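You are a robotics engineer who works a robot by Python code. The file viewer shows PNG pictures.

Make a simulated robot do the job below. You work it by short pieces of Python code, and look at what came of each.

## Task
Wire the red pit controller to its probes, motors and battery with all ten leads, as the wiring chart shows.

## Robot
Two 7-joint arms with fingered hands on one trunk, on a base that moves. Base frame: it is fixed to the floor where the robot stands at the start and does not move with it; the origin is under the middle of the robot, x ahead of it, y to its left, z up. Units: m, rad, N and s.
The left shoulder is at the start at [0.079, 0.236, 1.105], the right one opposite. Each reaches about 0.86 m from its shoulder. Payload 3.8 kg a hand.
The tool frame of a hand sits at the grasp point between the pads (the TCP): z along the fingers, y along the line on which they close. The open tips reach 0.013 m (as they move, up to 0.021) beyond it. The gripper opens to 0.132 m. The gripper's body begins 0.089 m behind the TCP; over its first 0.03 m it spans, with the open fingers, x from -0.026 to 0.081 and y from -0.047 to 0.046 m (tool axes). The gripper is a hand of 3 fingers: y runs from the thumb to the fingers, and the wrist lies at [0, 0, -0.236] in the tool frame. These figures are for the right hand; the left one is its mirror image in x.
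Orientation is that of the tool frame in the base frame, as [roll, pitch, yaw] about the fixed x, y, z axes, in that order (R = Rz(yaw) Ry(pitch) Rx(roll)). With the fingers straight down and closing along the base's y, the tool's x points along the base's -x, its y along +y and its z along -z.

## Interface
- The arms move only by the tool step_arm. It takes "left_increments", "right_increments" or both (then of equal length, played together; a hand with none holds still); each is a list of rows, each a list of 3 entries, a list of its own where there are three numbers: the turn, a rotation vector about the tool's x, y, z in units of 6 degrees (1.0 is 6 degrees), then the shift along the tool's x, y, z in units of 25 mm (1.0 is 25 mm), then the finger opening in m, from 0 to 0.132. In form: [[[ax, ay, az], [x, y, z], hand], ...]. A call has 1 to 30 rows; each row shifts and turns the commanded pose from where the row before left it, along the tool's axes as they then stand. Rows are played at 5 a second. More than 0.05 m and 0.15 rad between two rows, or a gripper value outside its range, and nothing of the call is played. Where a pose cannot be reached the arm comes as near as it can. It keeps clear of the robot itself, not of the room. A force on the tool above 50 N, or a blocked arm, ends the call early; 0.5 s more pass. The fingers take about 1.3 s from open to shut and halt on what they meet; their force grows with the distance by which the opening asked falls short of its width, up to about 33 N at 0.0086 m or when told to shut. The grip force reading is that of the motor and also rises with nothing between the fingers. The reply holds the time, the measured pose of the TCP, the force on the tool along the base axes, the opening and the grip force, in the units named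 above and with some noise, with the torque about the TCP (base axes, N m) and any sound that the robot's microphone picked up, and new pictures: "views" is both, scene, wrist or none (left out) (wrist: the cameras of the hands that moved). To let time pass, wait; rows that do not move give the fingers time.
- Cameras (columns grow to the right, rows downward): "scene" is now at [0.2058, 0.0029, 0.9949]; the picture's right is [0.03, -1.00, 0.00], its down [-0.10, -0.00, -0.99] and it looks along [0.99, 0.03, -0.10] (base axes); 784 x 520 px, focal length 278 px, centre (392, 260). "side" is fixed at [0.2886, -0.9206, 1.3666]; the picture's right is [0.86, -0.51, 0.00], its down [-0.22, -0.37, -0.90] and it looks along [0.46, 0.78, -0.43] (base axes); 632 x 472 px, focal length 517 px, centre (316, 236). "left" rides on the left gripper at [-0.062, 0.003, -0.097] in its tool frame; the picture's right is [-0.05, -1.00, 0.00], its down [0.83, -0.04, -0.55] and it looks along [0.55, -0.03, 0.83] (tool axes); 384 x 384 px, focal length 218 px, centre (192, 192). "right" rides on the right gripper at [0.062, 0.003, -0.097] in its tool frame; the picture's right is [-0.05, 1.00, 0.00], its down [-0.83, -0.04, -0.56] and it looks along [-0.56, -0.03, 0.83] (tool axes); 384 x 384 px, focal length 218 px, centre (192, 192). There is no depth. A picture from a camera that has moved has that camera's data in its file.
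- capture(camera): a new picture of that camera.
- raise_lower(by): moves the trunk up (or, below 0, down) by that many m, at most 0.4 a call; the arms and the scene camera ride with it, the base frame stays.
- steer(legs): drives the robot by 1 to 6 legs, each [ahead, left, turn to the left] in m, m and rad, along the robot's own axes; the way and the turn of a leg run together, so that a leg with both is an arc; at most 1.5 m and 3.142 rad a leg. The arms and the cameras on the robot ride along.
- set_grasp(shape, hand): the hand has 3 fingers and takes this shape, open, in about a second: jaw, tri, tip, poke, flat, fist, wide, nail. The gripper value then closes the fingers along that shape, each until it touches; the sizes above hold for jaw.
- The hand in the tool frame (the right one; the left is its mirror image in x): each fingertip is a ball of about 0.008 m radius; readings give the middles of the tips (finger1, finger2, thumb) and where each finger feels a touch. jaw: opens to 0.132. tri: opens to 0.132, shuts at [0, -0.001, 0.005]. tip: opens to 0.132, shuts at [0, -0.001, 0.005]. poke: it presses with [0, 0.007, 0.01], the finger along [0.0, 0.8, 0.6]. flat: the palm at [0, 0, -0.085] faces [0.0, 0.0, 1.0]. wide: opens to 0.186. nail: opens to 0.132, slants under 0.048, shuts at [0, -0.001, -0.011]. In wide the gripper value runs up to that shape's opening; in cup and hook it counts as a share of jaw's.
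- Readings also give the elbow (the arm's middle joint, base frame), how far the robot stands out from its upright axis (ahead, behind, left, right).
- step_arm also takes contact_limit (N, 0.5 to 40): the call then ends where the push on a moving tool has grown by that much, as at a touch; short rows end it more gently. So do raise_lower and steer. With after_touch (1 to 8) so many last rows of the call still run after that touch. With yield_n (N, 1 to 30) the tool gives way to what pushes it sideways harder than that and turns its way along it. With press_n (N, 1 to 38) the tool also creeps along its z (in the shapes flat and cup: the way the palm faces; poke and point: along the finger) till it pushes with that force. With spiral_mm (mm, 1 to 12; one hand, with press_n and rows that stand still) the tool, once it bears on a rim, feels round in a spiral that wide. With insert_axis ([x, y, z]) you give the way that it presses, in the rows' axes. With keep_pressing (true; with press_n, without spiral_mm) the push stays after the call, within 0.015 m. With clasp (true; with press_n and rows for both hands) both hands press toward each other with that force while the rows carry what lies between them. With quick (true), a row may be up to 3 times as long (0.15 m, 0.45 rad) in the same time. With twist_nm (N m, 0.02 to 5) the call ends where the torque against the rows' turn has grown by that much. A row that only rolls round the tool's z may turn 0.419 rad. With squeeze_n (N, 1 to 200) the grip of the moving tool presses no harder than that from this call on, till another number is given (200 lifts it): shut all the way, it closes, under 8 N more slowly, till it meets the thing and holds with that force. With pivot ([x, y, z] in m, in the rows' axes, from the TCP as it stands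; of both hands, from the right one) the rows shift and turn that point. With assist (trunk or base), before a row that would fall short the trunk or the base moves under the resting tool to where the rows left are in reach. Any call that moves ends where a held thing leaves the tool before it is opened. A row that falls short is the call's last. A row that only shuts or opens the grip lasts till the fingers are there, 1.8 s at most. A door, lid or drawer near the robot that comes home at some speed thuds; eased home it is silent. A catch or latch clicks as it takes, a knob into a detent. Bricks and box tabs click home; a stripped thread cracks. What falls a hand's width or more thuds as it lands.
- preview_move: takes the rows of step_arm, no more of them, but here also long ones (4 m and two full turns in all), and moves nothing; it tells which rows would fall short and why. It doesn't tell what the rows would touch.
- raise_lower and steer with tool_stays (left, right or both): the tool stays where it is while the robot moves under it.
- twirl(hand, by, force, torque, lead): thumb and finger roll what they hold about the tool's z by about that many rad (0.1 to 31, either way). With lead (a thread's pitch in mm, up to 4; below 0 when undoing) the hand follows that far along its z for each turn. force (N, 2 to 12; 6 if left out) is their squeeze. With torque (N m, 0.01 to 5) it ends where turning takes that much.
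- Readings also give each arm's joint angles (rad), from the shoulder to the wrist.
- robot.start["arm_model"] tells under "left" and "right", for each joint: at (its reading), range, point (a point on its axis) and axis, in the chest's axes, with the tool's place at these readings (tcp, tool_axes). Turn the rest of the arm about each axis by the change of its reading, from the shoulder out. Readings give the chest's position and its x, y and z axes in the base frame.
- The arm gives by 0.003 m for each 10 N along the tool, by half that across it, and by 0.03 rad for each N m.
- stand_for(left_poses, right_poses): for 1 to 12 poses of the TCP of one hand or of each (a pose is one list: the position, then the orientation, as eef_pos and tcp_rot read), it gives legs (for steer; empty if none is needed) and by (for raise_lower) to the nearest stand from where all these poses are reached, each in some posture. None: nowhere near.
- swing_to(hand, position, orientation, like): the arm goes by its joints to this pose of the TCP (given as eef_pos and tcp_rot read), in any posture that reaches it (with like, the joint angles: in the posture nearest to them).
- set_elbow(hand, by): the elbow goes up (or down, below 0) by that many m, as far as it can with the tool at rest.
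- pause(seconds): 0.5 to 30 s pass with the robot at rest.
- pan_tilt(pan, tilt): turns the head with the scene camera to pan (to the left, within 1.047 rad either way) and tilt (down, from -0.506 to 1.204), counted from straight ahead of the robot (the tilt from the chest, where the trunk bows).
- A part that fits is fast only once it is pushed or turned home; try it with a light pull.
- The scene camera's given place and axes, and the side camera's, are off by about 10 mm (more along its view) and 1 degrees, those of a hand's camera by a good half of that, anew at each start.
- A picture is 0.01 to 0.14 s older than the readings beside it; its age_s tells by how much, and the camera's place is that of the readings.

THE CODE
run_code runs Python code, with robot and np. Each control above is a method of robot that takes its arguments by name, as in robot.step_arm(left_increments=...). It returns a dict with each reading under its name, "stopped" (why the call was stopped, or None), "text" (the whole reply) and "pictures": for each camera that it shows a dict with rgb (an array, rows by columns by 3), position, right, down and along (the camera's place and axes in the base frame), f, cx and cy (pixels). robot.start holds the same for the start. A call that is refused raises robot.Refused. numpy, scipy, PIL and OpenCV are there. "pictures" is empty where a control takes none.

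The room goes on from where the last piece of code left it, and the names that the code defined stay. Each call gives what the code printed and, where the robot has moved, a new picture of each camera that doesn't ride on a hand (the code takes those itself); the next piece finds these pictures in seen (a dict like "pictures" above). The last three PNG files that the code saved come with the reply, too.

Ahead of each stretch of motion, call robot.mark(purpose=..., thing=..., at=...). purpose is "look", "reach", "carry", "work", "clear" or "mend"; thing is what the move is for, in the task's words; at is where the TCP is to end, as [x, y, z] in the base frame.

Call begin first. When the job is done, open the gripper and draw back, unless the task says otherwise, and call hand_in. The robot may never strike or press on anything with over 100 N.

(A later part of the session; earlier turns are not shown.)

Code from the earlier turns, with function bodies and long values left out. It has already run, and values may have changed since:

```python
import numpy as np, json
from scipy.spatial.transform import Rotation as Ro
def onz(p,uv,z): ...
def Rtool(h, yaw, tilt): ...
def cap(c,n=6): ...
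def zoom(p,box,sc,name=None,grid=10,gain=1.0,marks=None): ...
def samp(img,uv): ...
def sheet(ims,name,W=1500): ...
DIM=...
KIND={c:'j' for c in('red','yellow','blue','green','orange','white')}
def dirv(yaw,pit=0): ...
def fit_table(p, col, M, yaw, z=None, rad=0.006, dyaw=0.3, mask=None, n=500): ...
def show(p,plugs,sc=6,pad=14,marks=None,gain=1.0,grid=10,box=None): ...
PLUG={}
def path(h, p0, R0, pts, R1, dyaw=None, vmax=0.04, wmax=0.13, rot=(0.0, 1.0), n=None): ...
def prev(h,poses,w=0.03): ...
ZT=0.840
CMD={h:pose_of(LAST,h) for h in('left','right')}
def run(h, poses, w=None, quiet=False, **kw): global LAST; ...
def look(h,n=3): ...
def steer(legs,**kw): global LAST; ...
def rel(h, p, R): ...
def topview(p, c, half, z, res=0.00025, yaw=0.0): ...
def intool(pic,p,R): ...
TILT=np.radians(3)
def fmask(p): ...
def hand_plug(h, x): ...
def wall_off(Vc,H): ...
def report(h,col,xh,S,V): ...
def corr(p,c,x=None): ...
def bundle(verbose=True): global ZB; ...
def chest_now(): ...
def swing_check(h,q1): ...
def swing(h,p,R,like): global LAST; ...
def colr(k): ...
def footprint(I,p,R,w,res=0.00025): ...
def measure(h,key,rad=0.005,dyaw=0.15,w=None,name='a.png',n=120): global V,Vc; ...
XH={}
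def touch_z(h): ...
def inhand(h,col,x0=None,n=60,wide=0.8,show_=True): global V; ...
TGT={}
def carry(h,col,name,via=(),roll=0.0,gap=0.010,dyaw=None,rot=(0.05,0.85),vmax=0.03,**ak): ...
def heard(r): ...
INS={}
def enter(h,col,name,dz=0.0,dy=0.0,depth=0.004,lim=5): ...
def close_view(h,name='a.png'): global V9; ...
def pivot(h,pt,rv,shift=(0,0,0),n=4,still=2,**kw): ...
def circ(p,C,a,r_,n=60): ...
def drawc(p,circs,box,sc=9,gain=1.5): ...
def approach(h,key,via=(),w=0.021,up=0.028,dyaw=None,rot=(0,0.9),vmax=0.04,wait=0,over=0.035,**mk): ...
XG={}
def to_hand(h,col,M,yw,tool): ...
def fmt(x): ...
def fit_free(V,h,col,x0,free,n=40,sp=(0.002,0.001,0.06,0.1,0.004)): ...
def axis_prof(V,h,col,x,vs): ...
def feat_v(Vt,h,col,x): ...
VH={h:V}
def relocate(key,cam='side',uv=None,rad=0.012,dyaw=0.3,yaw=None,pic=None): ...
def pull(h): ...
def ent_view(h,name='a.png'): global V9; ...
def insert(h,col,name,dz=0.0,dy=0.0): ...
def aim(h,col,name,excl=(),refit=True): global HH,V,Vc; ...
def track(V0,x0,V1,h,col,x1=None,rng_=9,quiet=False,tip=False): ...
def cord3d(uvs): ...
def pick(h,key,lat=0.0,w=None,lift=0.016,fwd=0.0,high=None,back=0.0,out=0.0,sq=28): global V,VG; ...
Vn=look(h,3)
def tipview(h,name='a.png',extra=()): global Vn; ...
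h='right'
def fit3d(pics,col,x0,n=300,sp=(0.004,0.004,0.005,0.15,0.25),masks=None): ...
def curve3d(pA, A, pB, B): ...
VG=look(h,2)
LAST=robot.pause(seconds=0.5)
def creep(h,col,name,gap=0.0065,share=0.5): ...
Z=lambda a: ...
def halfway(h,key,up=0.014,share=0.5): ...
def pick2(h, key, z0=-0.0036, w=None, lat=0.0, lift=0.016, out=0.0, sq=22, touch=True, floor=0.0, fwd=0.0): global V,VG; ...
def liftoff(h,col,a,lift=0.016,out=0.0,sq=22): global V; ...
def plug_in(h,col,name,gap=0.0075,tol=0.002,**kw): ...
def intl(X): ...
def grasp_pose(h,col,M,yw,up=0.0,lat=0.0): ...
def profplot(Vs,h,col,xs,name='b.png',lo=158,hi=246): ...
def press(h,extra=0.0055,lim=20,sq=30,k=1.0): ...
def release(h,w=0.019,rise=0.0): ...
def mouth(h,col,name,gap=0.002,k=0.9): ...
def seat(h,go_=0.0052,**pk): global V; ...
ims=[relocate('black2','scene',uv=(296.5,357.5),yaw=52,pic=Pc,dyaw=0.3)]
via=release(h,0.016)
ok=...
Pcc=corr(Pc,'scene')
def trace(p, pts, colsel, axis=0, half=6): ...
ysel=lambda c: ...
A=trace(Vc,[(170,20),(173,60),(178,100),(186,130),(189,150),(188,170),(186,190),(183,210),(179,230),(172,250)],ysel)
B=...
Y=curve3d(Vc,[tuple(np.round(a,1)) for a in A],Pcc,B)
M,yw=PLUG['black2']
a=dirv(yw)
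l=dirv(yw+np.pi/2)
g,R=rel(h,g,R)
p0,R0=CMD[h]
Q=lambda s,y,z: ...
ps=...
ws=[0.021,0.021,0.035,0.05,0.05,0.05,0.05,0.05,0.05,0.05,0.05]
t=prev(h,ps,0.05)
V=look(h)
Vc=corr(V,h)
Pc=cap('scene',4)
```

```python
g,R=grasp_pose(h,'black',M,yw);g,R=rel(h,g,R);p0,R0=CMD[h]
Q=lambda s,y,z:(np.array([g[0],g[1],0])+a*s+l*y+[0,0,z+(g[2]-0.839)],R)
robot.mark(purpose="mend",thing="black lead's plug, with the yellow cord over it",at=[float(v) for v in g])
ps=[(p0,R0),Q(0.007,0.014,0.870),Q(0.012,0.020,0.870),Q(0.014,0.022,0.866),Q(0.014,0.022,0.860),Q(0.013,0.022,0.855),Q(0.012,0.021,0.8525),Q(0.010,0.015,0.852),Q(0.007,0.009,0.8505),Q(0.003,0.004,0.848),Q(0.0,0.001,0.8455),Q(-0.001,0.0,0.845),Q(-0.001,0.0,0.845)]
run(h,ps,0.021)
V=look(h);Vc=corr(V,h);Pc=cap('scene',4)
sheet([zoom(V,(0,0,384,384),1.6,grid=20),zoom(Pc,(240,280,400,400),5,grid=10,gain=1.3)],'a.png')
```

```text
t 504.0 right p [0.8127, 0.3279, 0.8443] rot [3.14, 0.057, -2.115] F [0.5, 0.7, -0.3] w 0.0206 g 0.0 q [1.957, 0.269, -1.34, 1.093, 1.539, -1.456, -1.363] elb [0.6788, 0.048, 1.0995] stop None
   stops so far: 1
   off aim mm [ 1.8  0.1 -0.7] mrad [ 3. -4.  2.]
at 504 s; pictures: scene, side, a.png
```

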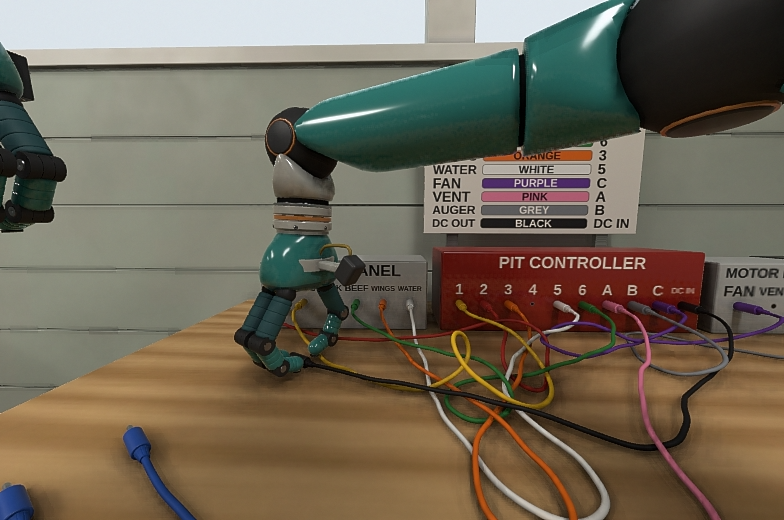

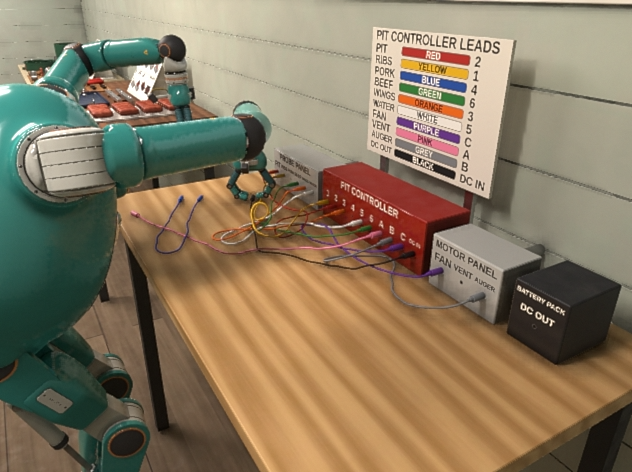

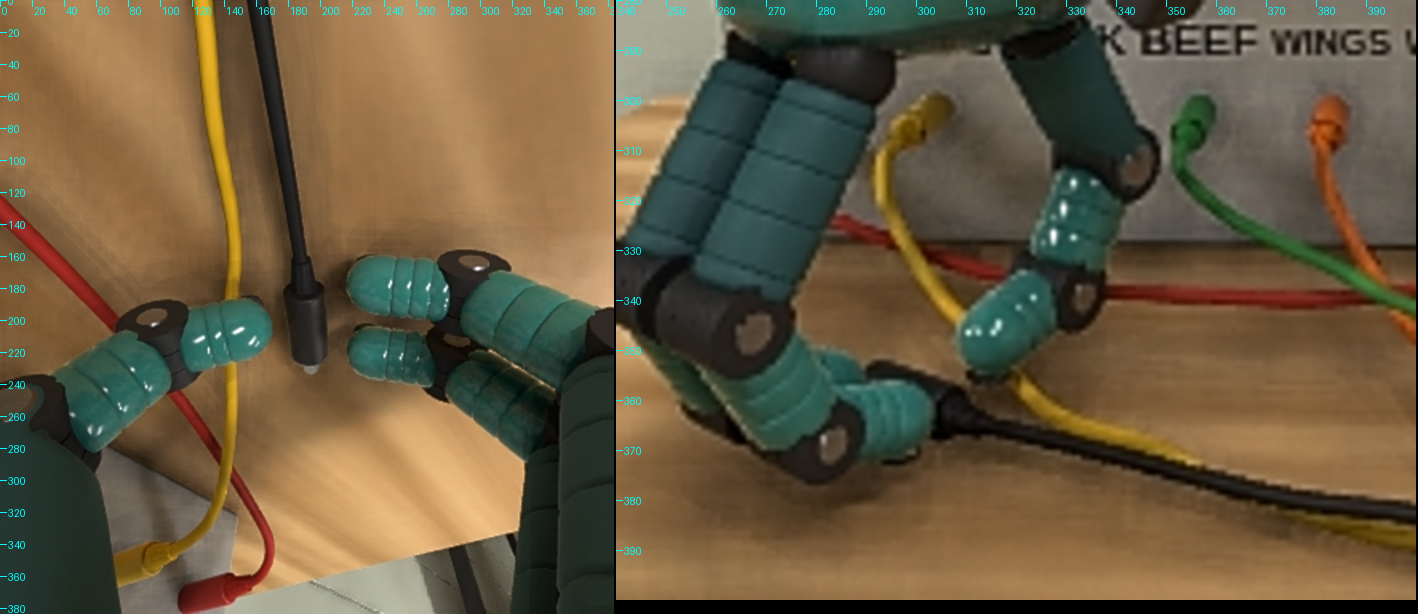

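```python
M,yw,q=fit_table(Vc,'black',*PLUG['black2'],z=ZT+0.0062,rad=0.003,dyaw=0.08,mask=fmask(Vc),n=150);print(M,np.degrees(yw),q);PLUG['black2']=[M,yw]
robot.mark(purpose="reach",thing="black lead's plug",at=[float(v) for v in grasp_pose(h,'black',M,yw)[0]])
ok=pick(h,'black2',high=0.0025,sq=26,fwd=-0.0005,lift=0.024);print(ok)
```

```text
[0.8174 0.3335 0.8462] 60.100488758603284 478.7325016653916
down [0.8125, 0.3266, 0.8406] [0.7, 0.8, 0.5] still off [0.4 0.6 0. ] score 455
touch [0.8113, 0.3266, 0.8395] [2.9, 0.1, 3.6] 2.06
shut [0.8114, 0.327, 0.84] [0.35, 0.33, 1.05] 0.0057 5.1 [[0.011, 0.0023, -0.0074], [-0.0112, 0.0041, -0.0094], [0.0002, -0.007, -0.0089]]
on table: s 22.3 y -1.4 yaw -0.6 pitch -2.6 z0 -6.2 266
lifted 0.0029 23.1 [[0.0077, 0.0021, -0.004], [-0.0086, 0.004, -0.0046], [-0.0021, -0.0074, -0.0051]] None
edges moved px [-1.9 -0.5] match [0.84 0.97] -> s 22.3 y -1.1 yaw -1.1 pitch -0.4 z0 -5.2
True
at 510 s; pictures: scene, side, b.png
```

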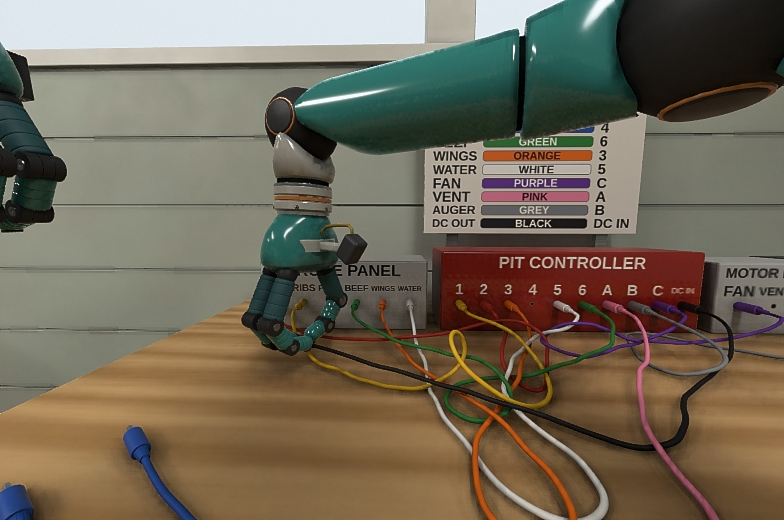

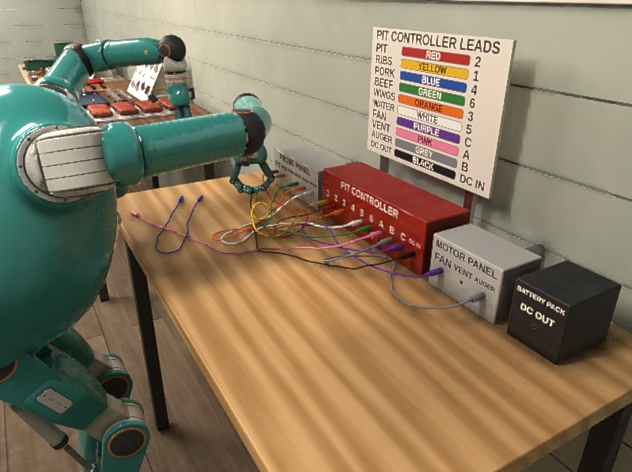

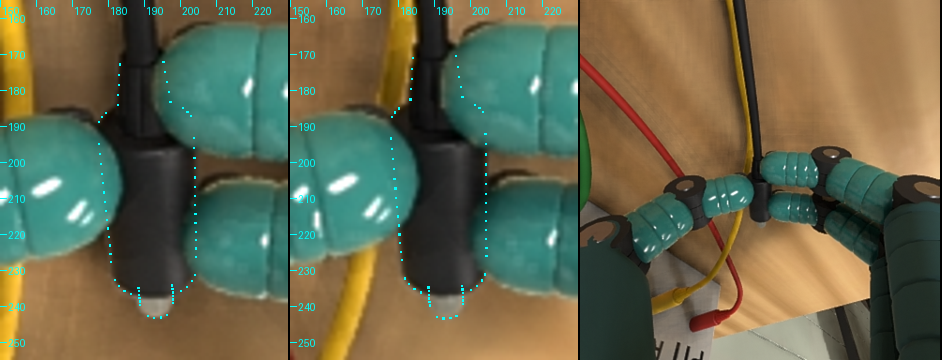

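```python
p0,R0=CMD[h];R1=Rtool(h,np.radians(-25),TILT)
ps=path(h,p0,R0,[p0+[-0.02,-0.02,0.08],[0.78,0.15,1.08],[0.79,-0.03,1.08],[0.80,-0.18,0.99]],R1,vmax=0.03,rot=(0.15,0.9))
t=prev(h,ps[:31],0.0);print(len(ps),t[:200])
if t.startswith('every'):
    robot.mark(purpose="carry",thing="black lead's plug, to socket DC OUT",at=[0.892,-0.501,0.88])
    run(h,ps,0.0)
    if not LAST['stopped']: steer([[0,-0.205,0]],contact_limit=4)
print(LAST[h+'_wrist_force'])
Ps=cap('side',4);Vx=look(h);x,Vt=track(VH[h],XH[h],Vx,h,'black',rng_=6);sheet([zoom(Ps,(110,150,470,340),2.75,grid=20,gain=1.1),zoom(Vx,(0,0,384,384),490/384,grid=0)],'a.png')
```

```text
24 every row is in reach
right fingertips at the last pose, as now bent (base frame): [[0.794, -0.168, 0.998], [0.817, -0.177, 0.998], [0.796, -0.192, 1.0]]
t 514.9 right p [0.8022, -0.1805, 0.9891] rot [3.139, 0.052, 2.711] F [0.1, -0.2, -0.6] w 0.0018 g 25.7 q [1.888, 1.571, -1.276, 1.646, 1.77, -1.632, -0.614] elb [0.5189, -0.3008, 1.1914] stop None
   right_touch: [[0.008, 0.0017, -0.0036], [-0.0092, 0.0056, -0.0049], [-0.0018, -0.0066, -0.005]]
   stops so far: 1
   off aim mm [ 2.2 -0.5 -0.9] mrad [ 3. -1.  6.]
base [0.2835, 0.0037, 0.003] chest [0.3184, 0.0023, 1.1059] [0.9186, 0.0031, -0.3952] None
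[0.0, 0.2, -0.5]
edges moved px [0.4 0.4] match [0.84 0.96] -> s 22.3 y -1.2 yaw -1.5 pitch -0.5 z0 -5.5
at 521 s; pictures: scene, side, a.png
```

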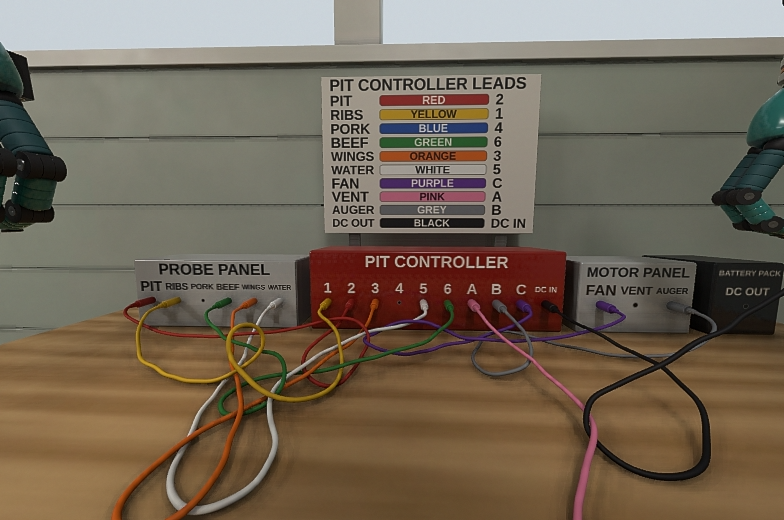

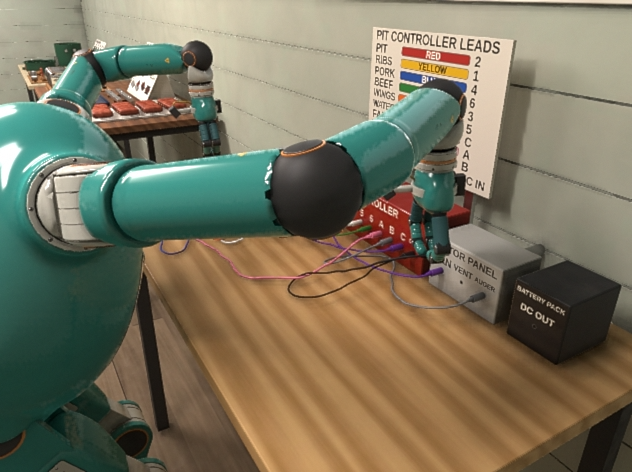

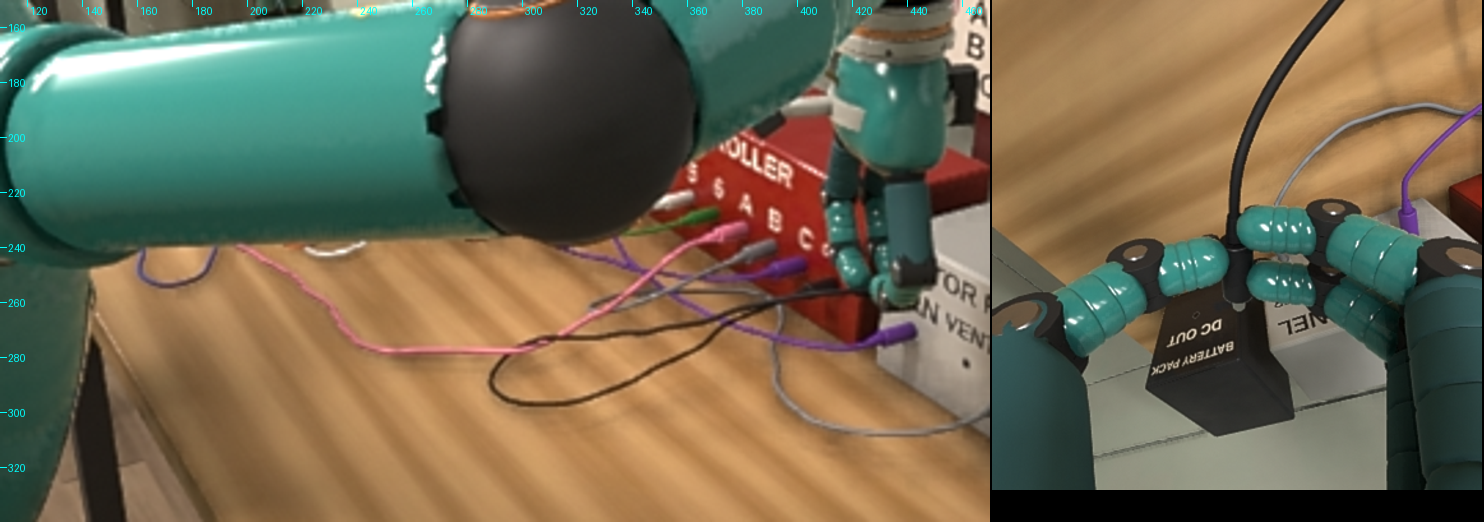

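```python
XH[h]=x;VH[h]=Vx
carry(h,'black','DCOUT',roll=np.radians(-4),vmax=0.02,gap=0.016,rot=(0.0,0.8),refit=False)
V=look(h,8);profplot([VG,VH[h],V],h,'black',[XG[h],XH[h],XH[h]],'c.png')
show(intool(corr(V,h),*V['tool']),[('black',*hand_plug(h,XH[h]))],6,box=(160,160,225,275),gain=2.5).save('b.png')
```

```text
t 524.1 right p [0.8853, -0.4991, 0.8801] rot [-3.069, 0.01, -3.119] F [-0.1, -0.1, 0.3] w 0.002 g 26.1 q [1.703, 1.306, -1.344, 0.972, 1.658, -1.482, -1.532] elb [0.5864, -0.4692, 1.1356] stop None
   right_touch: [[0.008, 0.0019, -0.0033], [-0.0098, 0.005, -0.0052], [-0.0015, -0.007, -0.0048]]
   stops so far: 1
   off aim mm [-2.2  0.5  0.7] mrad [-2. -3. -4.]
touch [[0.008, 0.0019, -0.0033], [-0.0098, 0.005, -0.0052], [-0.0015, -0.007, -0.0048]]
holes ['DCOUT'] offset mm [-0.3  0.2 -0.4] res px [-0.  0.]
socket minus pin tip mm [17.9 -0.2 -1.2] plug yaw, pitch deg [-0.2  0.2]
at 524 s; pictures: scene, side, a.png, c.png, b.png
```

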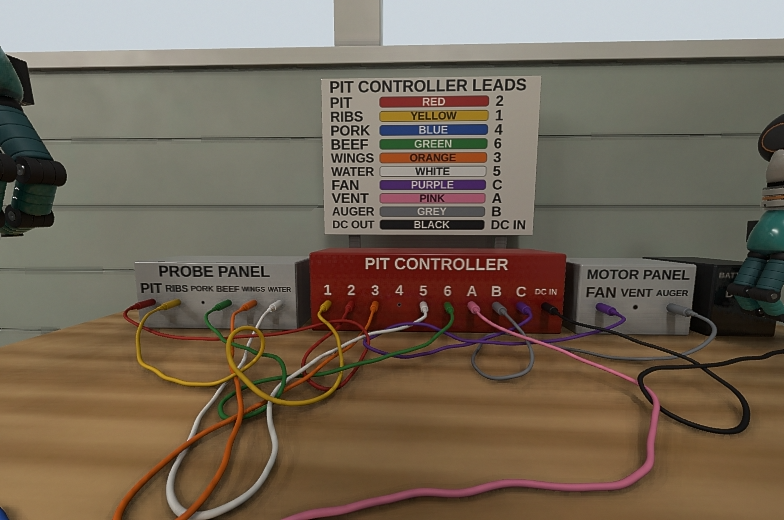

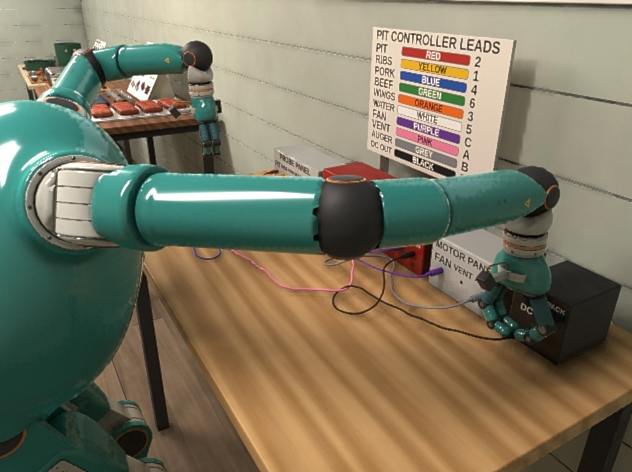

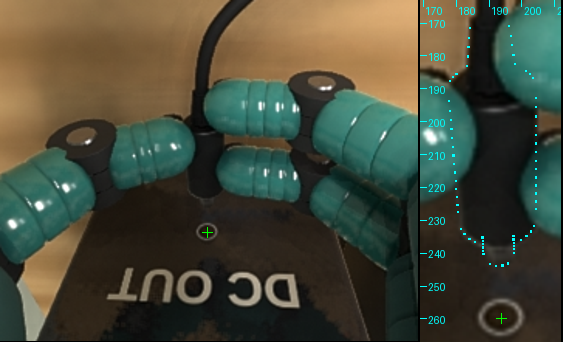

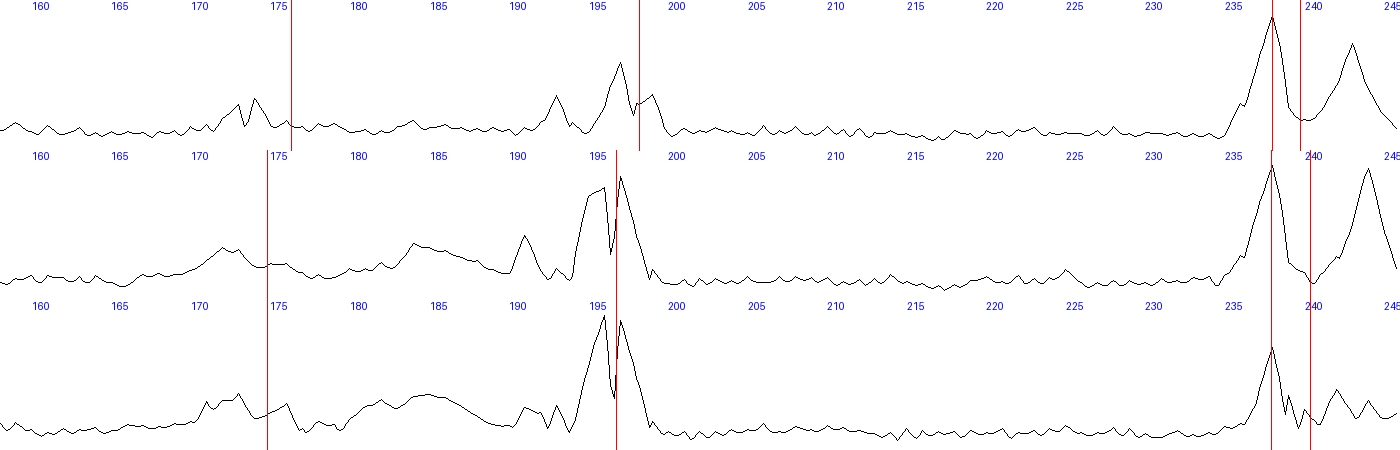

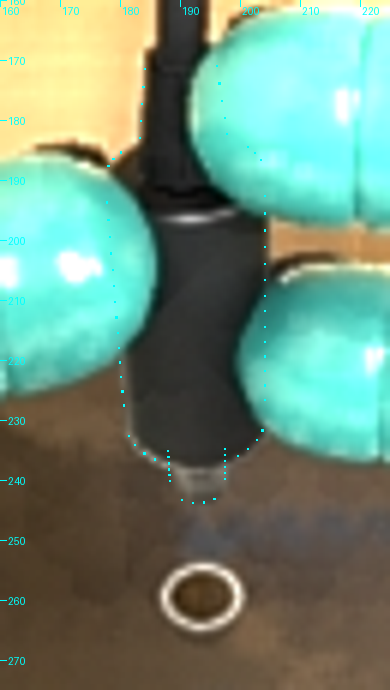

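```python
def creep(h,col,name,gap=0.0065,share=0.5,**ak):
    F,a=hand_plug(h,XH[h]);pm,Rm=V['tool'];tip=pm+Rm@(F+a*DIM[KIND[col]]['lp']);d=TGT[h]-tip;p0,R0=CMD[h];e=pm-p0
    ab=Rm@a;rv=np.cross(ab,[1,0,0]);rv=rv if np.linalg.norm(rv)>0.02 else rv*0;dR=Ro.from_rotvec(rv).as_matrix();arm=tip-pm
    p1=p0+d+share*e-[gap,0,0]+arm-dR@arm
    run(h,[(p0,R0),((p0+p1)/2,Ro.from_rotvec(rv/2).as_matrix()@R0),(p1,dR@R0),(p1,dR@R0)],0.0,quiet=True)
    print('crept; off aim',((np.array(LAST[h+'_eef_pos'])-p1)*1000).round(1),LAST[h+'_wrist_force']);aim(h,col,name,**ak)
XH[h][0]+=0.0003;XH[h][4]+=0.0003
creep(h,'black','DCOUT',gap=0.008,share=0.3,refit=False)
if 'DCOUT' in HH: mouth(h,'black','DCOUT')
```

```text
crept; off aim [-0.2  1.9  0.4] [-0.7, 0.6, 0.6]
touch [[0.0078, 0.0017, -0.0041], [-0.0085, 0.005, -0.0054], [-0.0023, -0.007, -0.0046]]
holes ['DCOUT'] offset mm [-0.   2.1 -0.1] res px [-0.  0.]
socket minus pin tip mm [7.  0.4 0.4] plug yaw, pitch deg [-0.2  0.1]
t 525.8 right p [0.9009, -0.4993, 0.8811] rot [-3.069, 0.01, -3.119] F [0.0, 0.0, 0.4] w 0.002 g 25.4 q [1.719, 1.237, -1.342, 0.853, 1.648, -1.494, -1.585] elb [0.6, -0.4549, 1.1308] stop None
   right_touch: [[0.0082, 0.0024, -0.0046], [-0.0087, 0.0055, -0.0055], [-0.0024, -0.0083, -0.0047]]
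   stops so far: 1
   off aim mm [-0.5  0.   2. ] mrad [-2. -3. -4.]
tip [ 0.9318 -0.5002  0.8865] px [193.  240.4] target px [196.6 241.1]
at 526 s; pictures: scene, side, a.png
```

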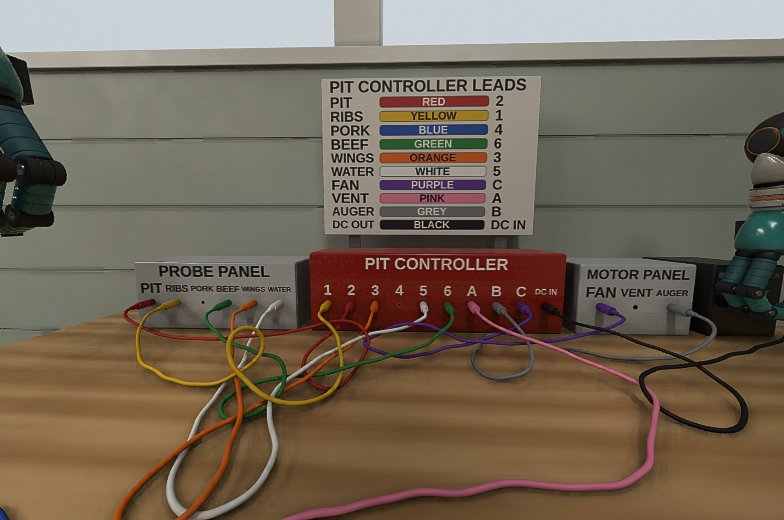

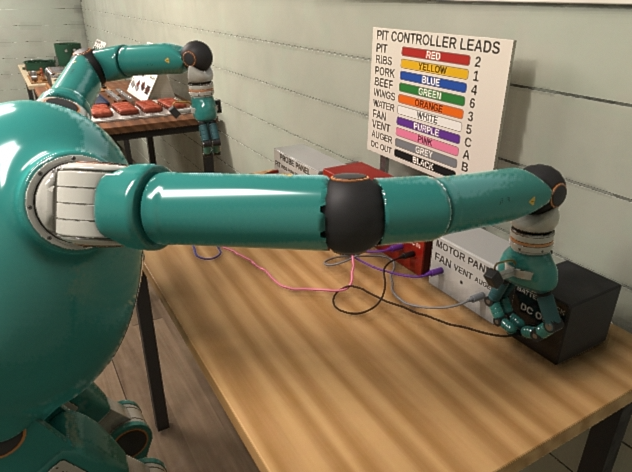

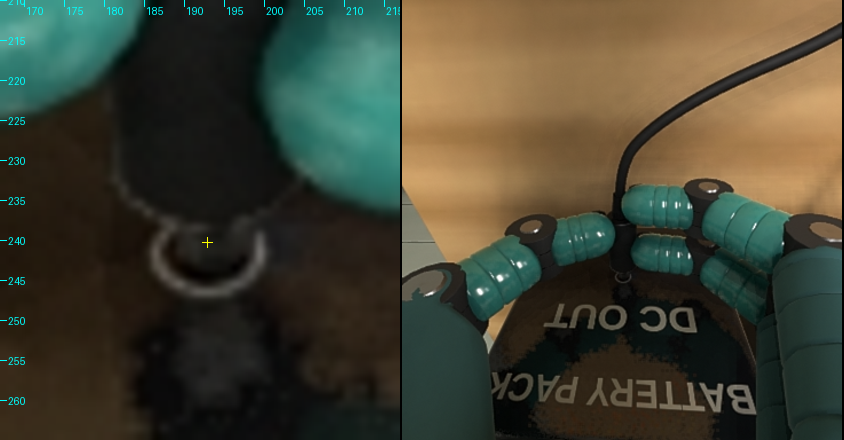

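```python
def seat(h,go_=0.0052,dy=0.0,dz=0.0,**pk):
    global V
    V=Vn;p0,R0=CMD[h]
    run(h,[(p0,R0)]+[(p0+[x,dy,dz],R0) for x in [0.0003]*(abs(dy)+abs(dz)>0)+list(np.arange(0.0013,go_+1e-4,0.0013))+[go_]],0.0,contact_limit=6,quiet=True)
    dep=LAST[h+'_eef_pos'][0]-INS[h]['wall'];print('depth %.1f'%(dep*1000),LAST[h+'_wrist_force'],'stopped' if LAST['stopped'] else '')
    x=ent_view(h)
    if dep>0.0008 and abs(x[3]-XH[h][3])<0.035:
        ok=press(h,**pk);ent_view(h)
        return ok and pull(h)>1.5
    return False
print(seat(h,0.0045,dz=-0.0006,extra=0.004,lim=18))
```

```text
depth -0.1 [-3.1, -1.1, -0.8] 
edges moved px [0. 0.] match [0.96 0.93] -> s 22.6 y -1.1 yaw -0.7 pitch -0.5 z0 -5.2
False
at 527 s; pictures: scene, side, a.png
```

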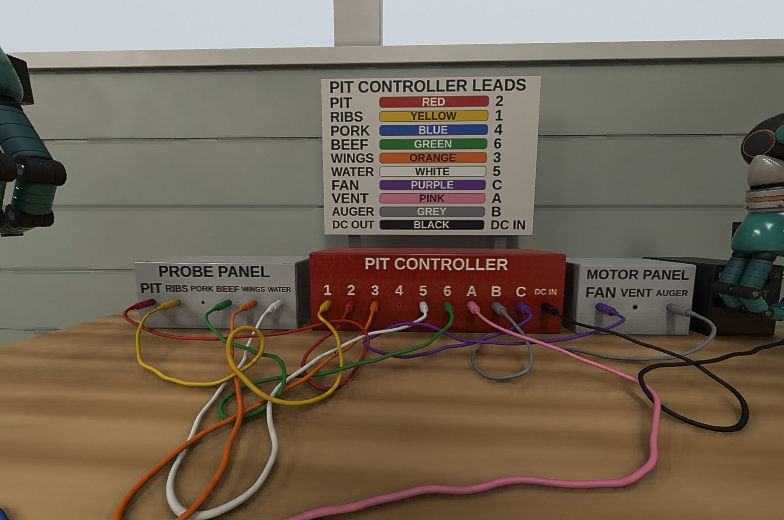

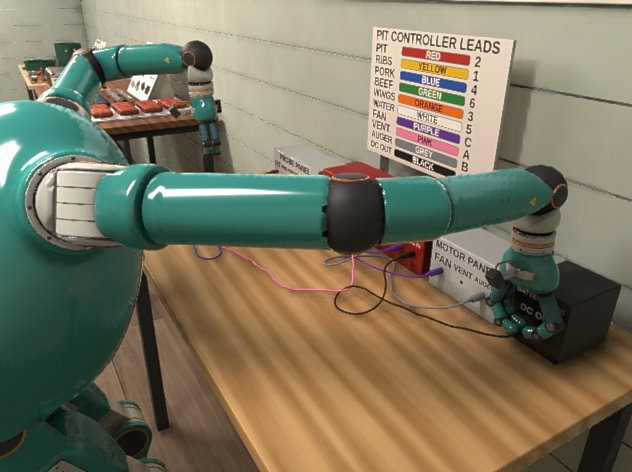

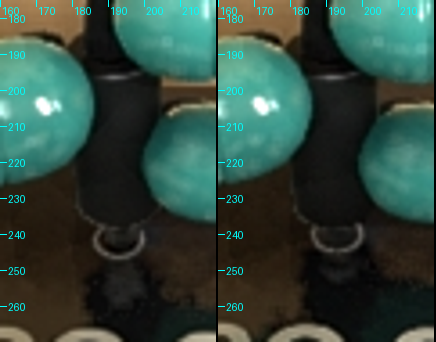

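```python
V9=look(h,10)
sheet([zoom(v,(172,220,214,262),14,grid=5,gain=3.2) for v in (V,V9)],'a.png');print(LAST[h+'_eef_pos'],CMD[h][0],INS[h])
```

```text
[0.9031, -0.4998, 0.8803] [ 0.9059 -0.4993  0.8785] {'home': np.float64(0.9114577666024728), 'wall': np.float64(0.9031577666024728), 'name': 'DCOUT', 'col': 'black'}
at 527 s; pictures: a.png
```

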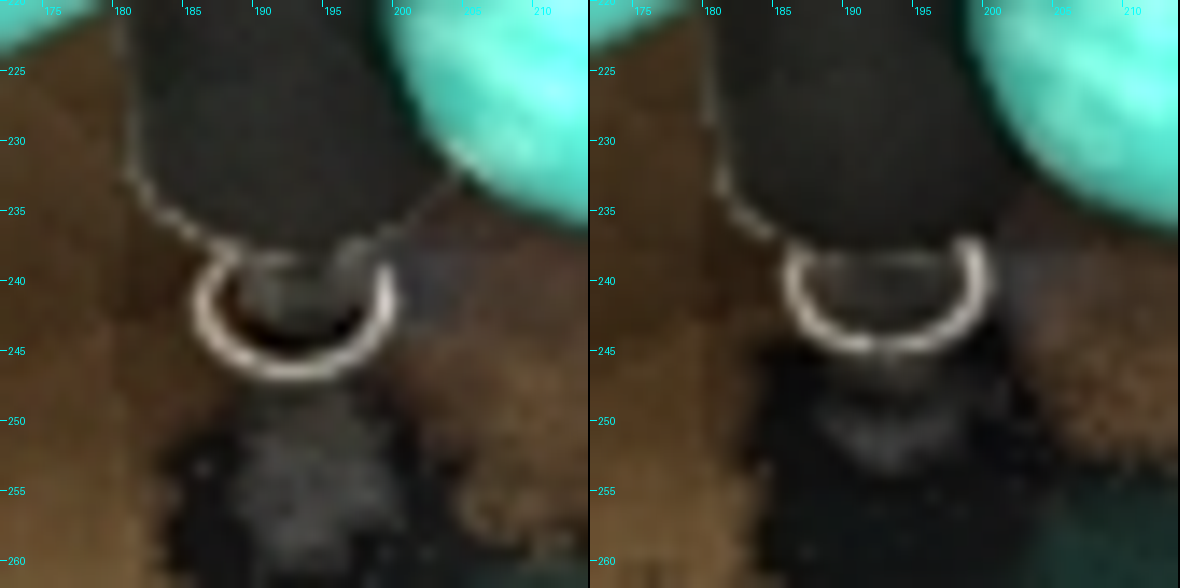

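```python
p0,R0=CMD[h];go_=INS[h]['home']-LAST[h+'_eef_pos'][0]+0.003;n=int(np.ceil(go_/0.0015))
run(h,[(p0,R0)]+[(p0+[go_*i/n,-0.0002,-0.0005],R0) for i in list(range(1,n+1))+[n,n]],0.0,contact_limit=16,squeeze_n=30,quiet=True)
print('to home %.1f'%((INS[h]['home']-LAST[h+'_eef_pos'][0])*1000),LAST.get(h+'_mean force',LAST[h+'_wrist_force']),LAST['stopped'],heard(LAST));ok=any('snap' in l for l in heard(LAST));ent_view(h)
if ok: print(pull(h))
```

```text
to home -0.4 [-13.68, 1.77, -0.52] None ['heard: snap']
edges moved px [-0.9  0. ] match [0.64 0.66] -> s 22.6 y -1.2 yaw -1.0 pitch -0.5 z0 -5.2
pull [2.52, -1.08, -0.54] [] [0.9118, -0.4993, 0.8789]
2.52
at 530 s; pictures: scene, side, a.png
```

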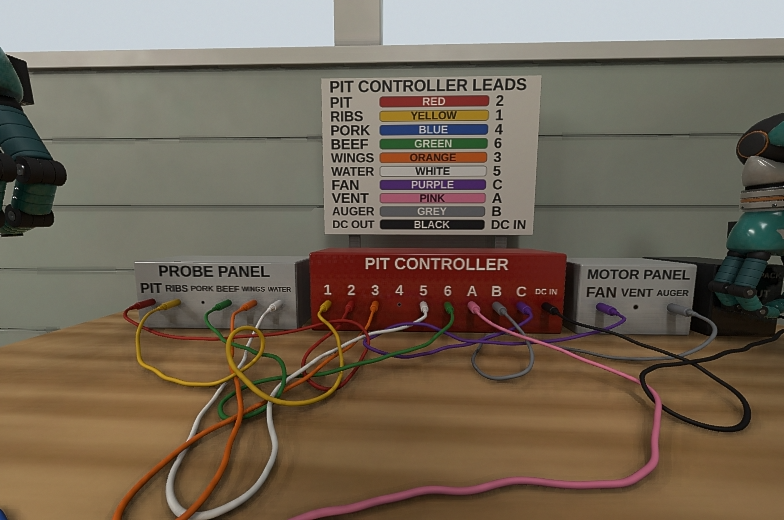

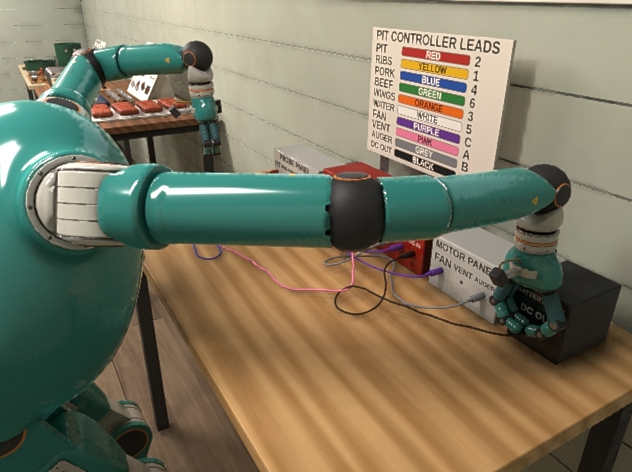

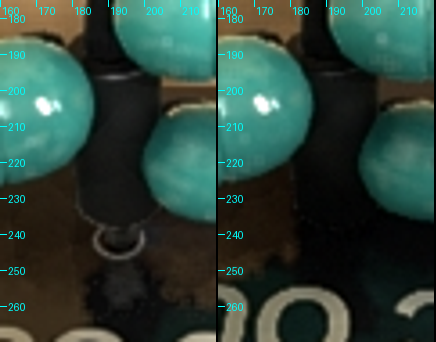

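```python
via=release(h,0.019)
p0,R0=CMD[h];R1=Rtool(h,np.radians(50),TILT)
ps=path(h,p0,R0,via+[[0.80,-0.38,1.0],[0.72,-0.12,1.02],[0.70,0.04,1.0]],R1,vmax=0.04,rot=(0.15,0.95));t=prev(h,ps[:31],0.019);print(len(ps),t[:100])
if t.startswith('every'):
    run(h,ps,0.019)
    robot.mark(purpose="reach",thing="blue lead's plug",at=[0.68,0.39,0.84])
    if not LAST['stopped']: steer([[0,0.272,0]],contact_limit=4)
Ps=cap('side',8);Psc=corr(Ps,'side');Vx=look(h)
sheet([zoom(Ps,(110,170,290,300),5,grid=10,gain=1.1),zoom(Vx,(0,0,384,384),590/384,grid=20)],'a.png')
topview(Psc,np.array([0.68,0.12,0]),0.36,ZT+0.003,0.001).save('b.png')
```

```text
released 0.019 [0.4, 0.1, 0.9] None []
20 every row is in reach
right fingertips at the last pose, as now bent (base frame): [[0.678, 0.043, 1
t 535.9 right p [0.7009, 0.0397, 0.9972] rot [-3.139, 0.049, -2.274] F [0.0, -0.1, 1.1] w 0.0194 g 0.0 q [2.161, 0.67, -1.21, 1.777, 1.808, -1.635, -0.829] elb [0.6764, -0.2646, 1.1971] stop None
   stops so far: 1
   off aim mm [ 0.9 -0.3 -2.8] mrad [-4.  0. -5.]
base [0.283, 0.2726, -0.004] chest [0.3201, 0.2715, 1.1016] [0.9159, -0.0042, -0.4014] None
at 542 s; pictures: scene, side, a.png, b.png
```

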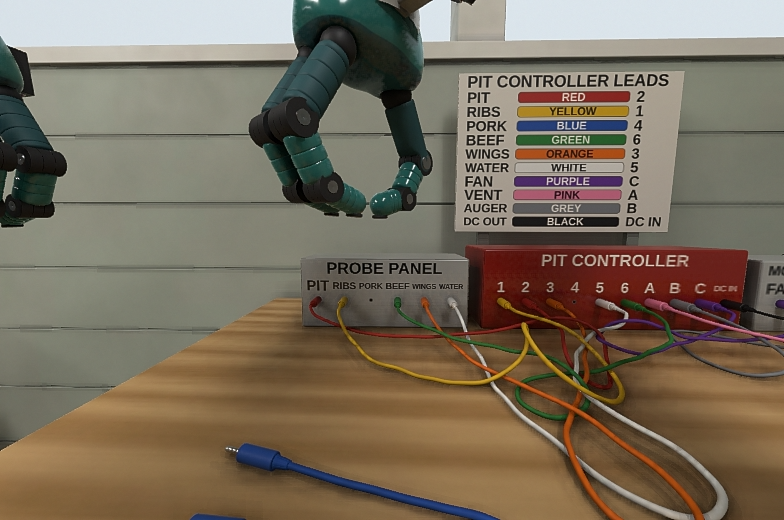

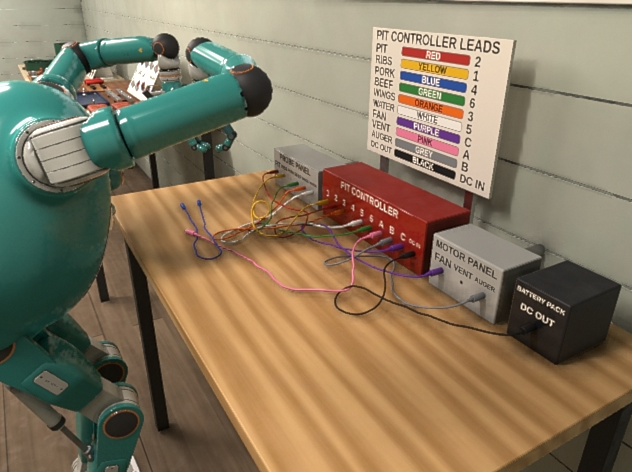

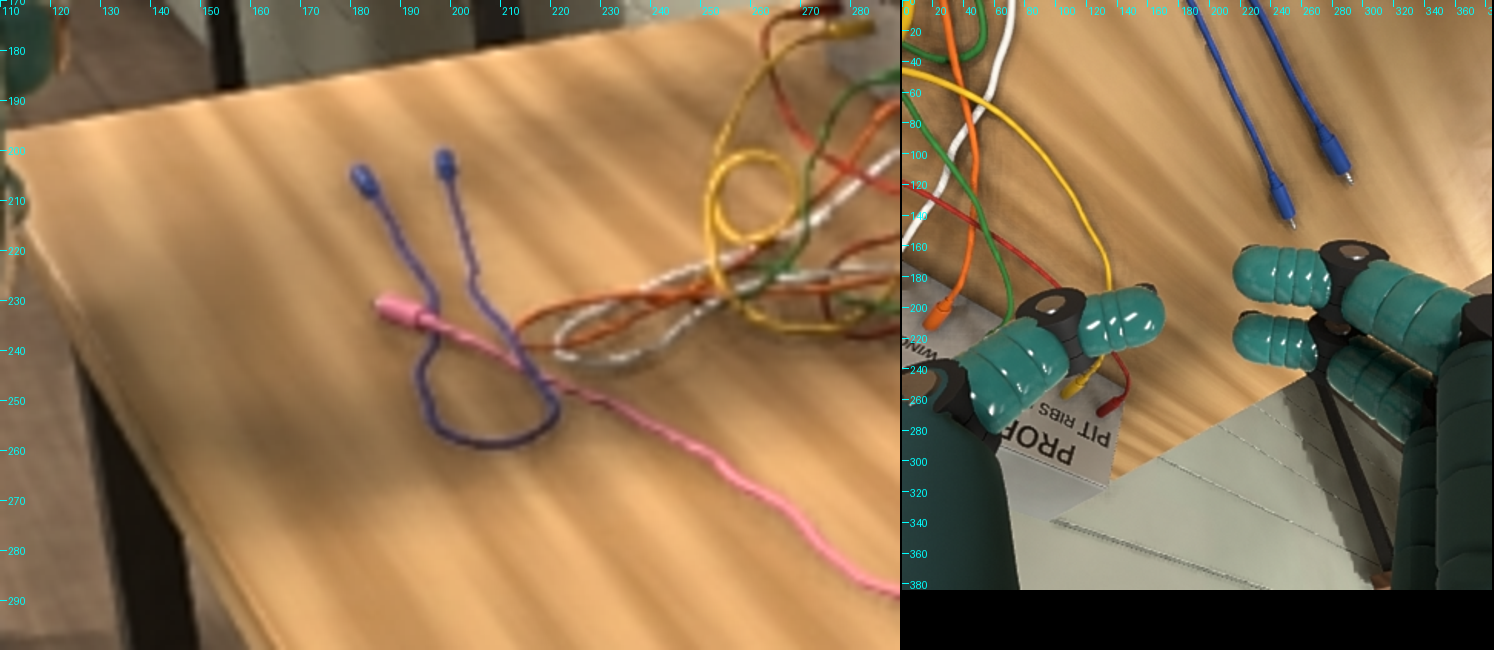

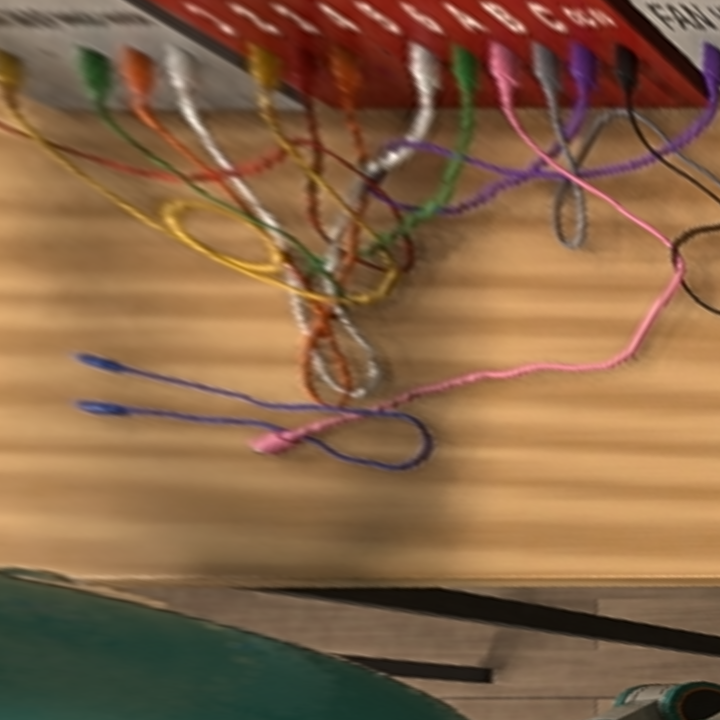

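```python
Vc=corr(Vx,h)
for k,uv,y0 in (('blue2',(247,127),79),('blue1',(284,104),86)):
    M0=onz(Vc,uv,ZT+0.0054);M,yw,q=fit_table(Vc,'blue',M0,np.radians(y0),z=ZT+0.0054,rad=0.005,dyaw=0.25,n=300);print(k,M,np.degrees(yw),q);PLUG[k]=[M,yw]
ok=approach(h,'blue2',w=0.019,rot=(0.0,0.8),up=0.024,over=0.03,rad=0.005,n=200,vmax=0.03);print(ok)
```

```text
blue2 [0.6742 0.3732 0.8454] 76.49788639481557 1063.9410432205893
blue1 [0.6295 0.3716 0.8454] 86.03890734809453 1016.6433684482604
t 543.8 right p [0.6723, 0.3647, 0.8624] rot [3.14, 0.051, -1.807] F [0.4, 0.3, 0.4] w 0.0194 g 0.0 q [1.97, 0.454, -1.354, 1.763, 1.559, -1.463, -1.178] elb [0.6891, 0.0548, 1.1153] stop None
   stops so far: 1
   off aim mm [ 0.1 -0.  -0.6] mrad [-1.  2. -0.]
blue2 [0.6749 0.3744 0.8454] yaw 75.6 score 836 moved mm [0.6 1.2 0. ]
True
at 544 s; pictures: scene, side, a.png
```

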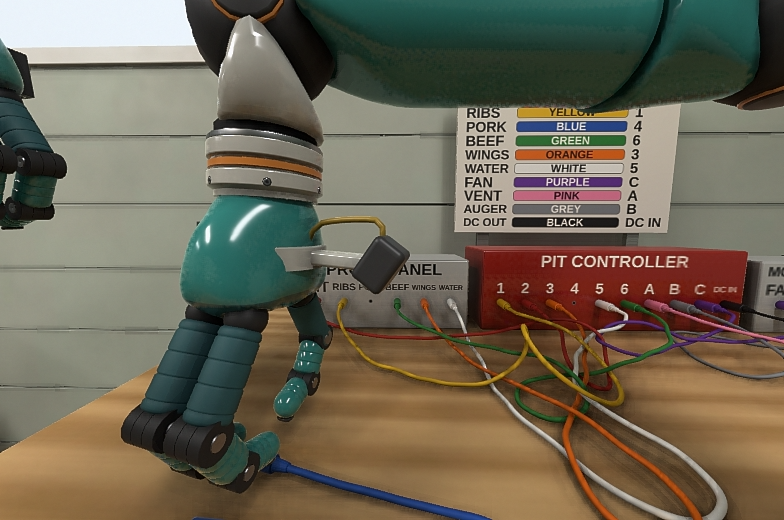

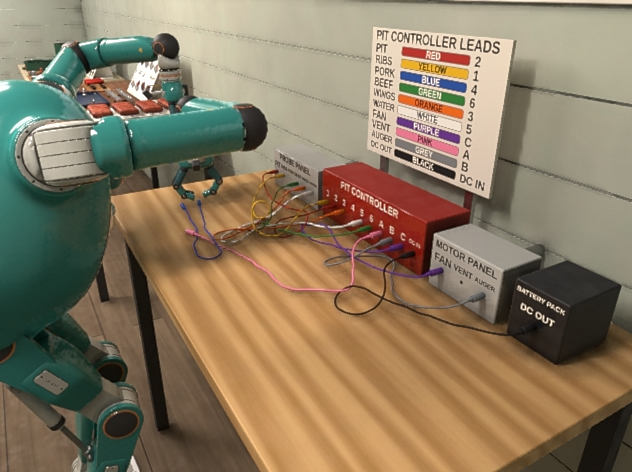

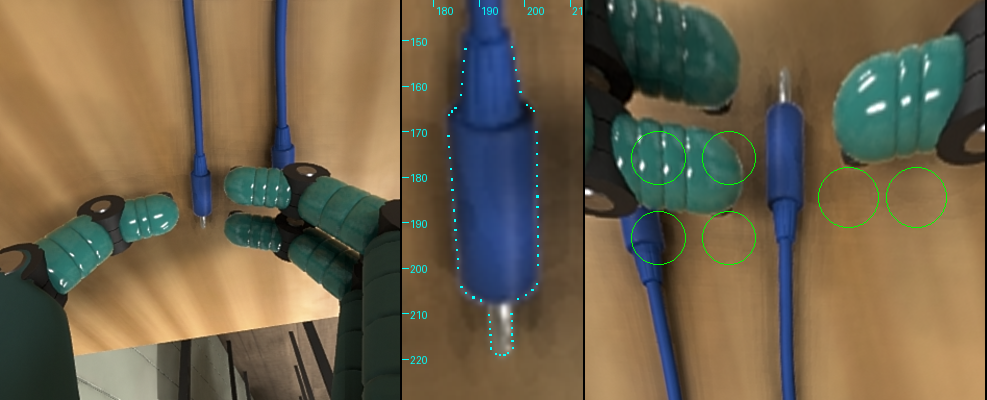

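```python
GROLL=np.radians(8)
ok=pick(h,'blue2',high=0.0038,sq=24,fwd=-0.001);print(ok)
GROLL=0.0
```

```text
down [0.6722, 0.364, 0.8414] [0.2, -0.4, 0.3] still off [ 0.1 -0.6  0. ] score 789
touch [0.6723, 0.3646, 0.8399] [1.0, 0.3, 2.5] 1.13
shut [0.6712, 0.3661, 0.8423] [0.1, 0.18, 0.54] 0.0029 5.1 [[0.0077, 0.0017, -0.0049], [-0.0086, 0.004, -0.0041], [-0.0043, -0.0063, -0.0047]]
on table: s 23.1 y -1.3 yaw -1.0 pitch -3.1 z0 -3.4 350
lifted 0.0009 23.6 [[0.0074, 0.0018, -0.0021], [-0.0115, 0.0048, -0.0031], [-0.0037, -0.0063, -0.0028]] None
edges moved px [-0.2 -0.9] match [0.87 0.99] -> s 23.1 y -1.3 yaw -0.5 pitch -3.9 z0 -3.0
True
at 550 s; pictures: scene, side, b.png
```

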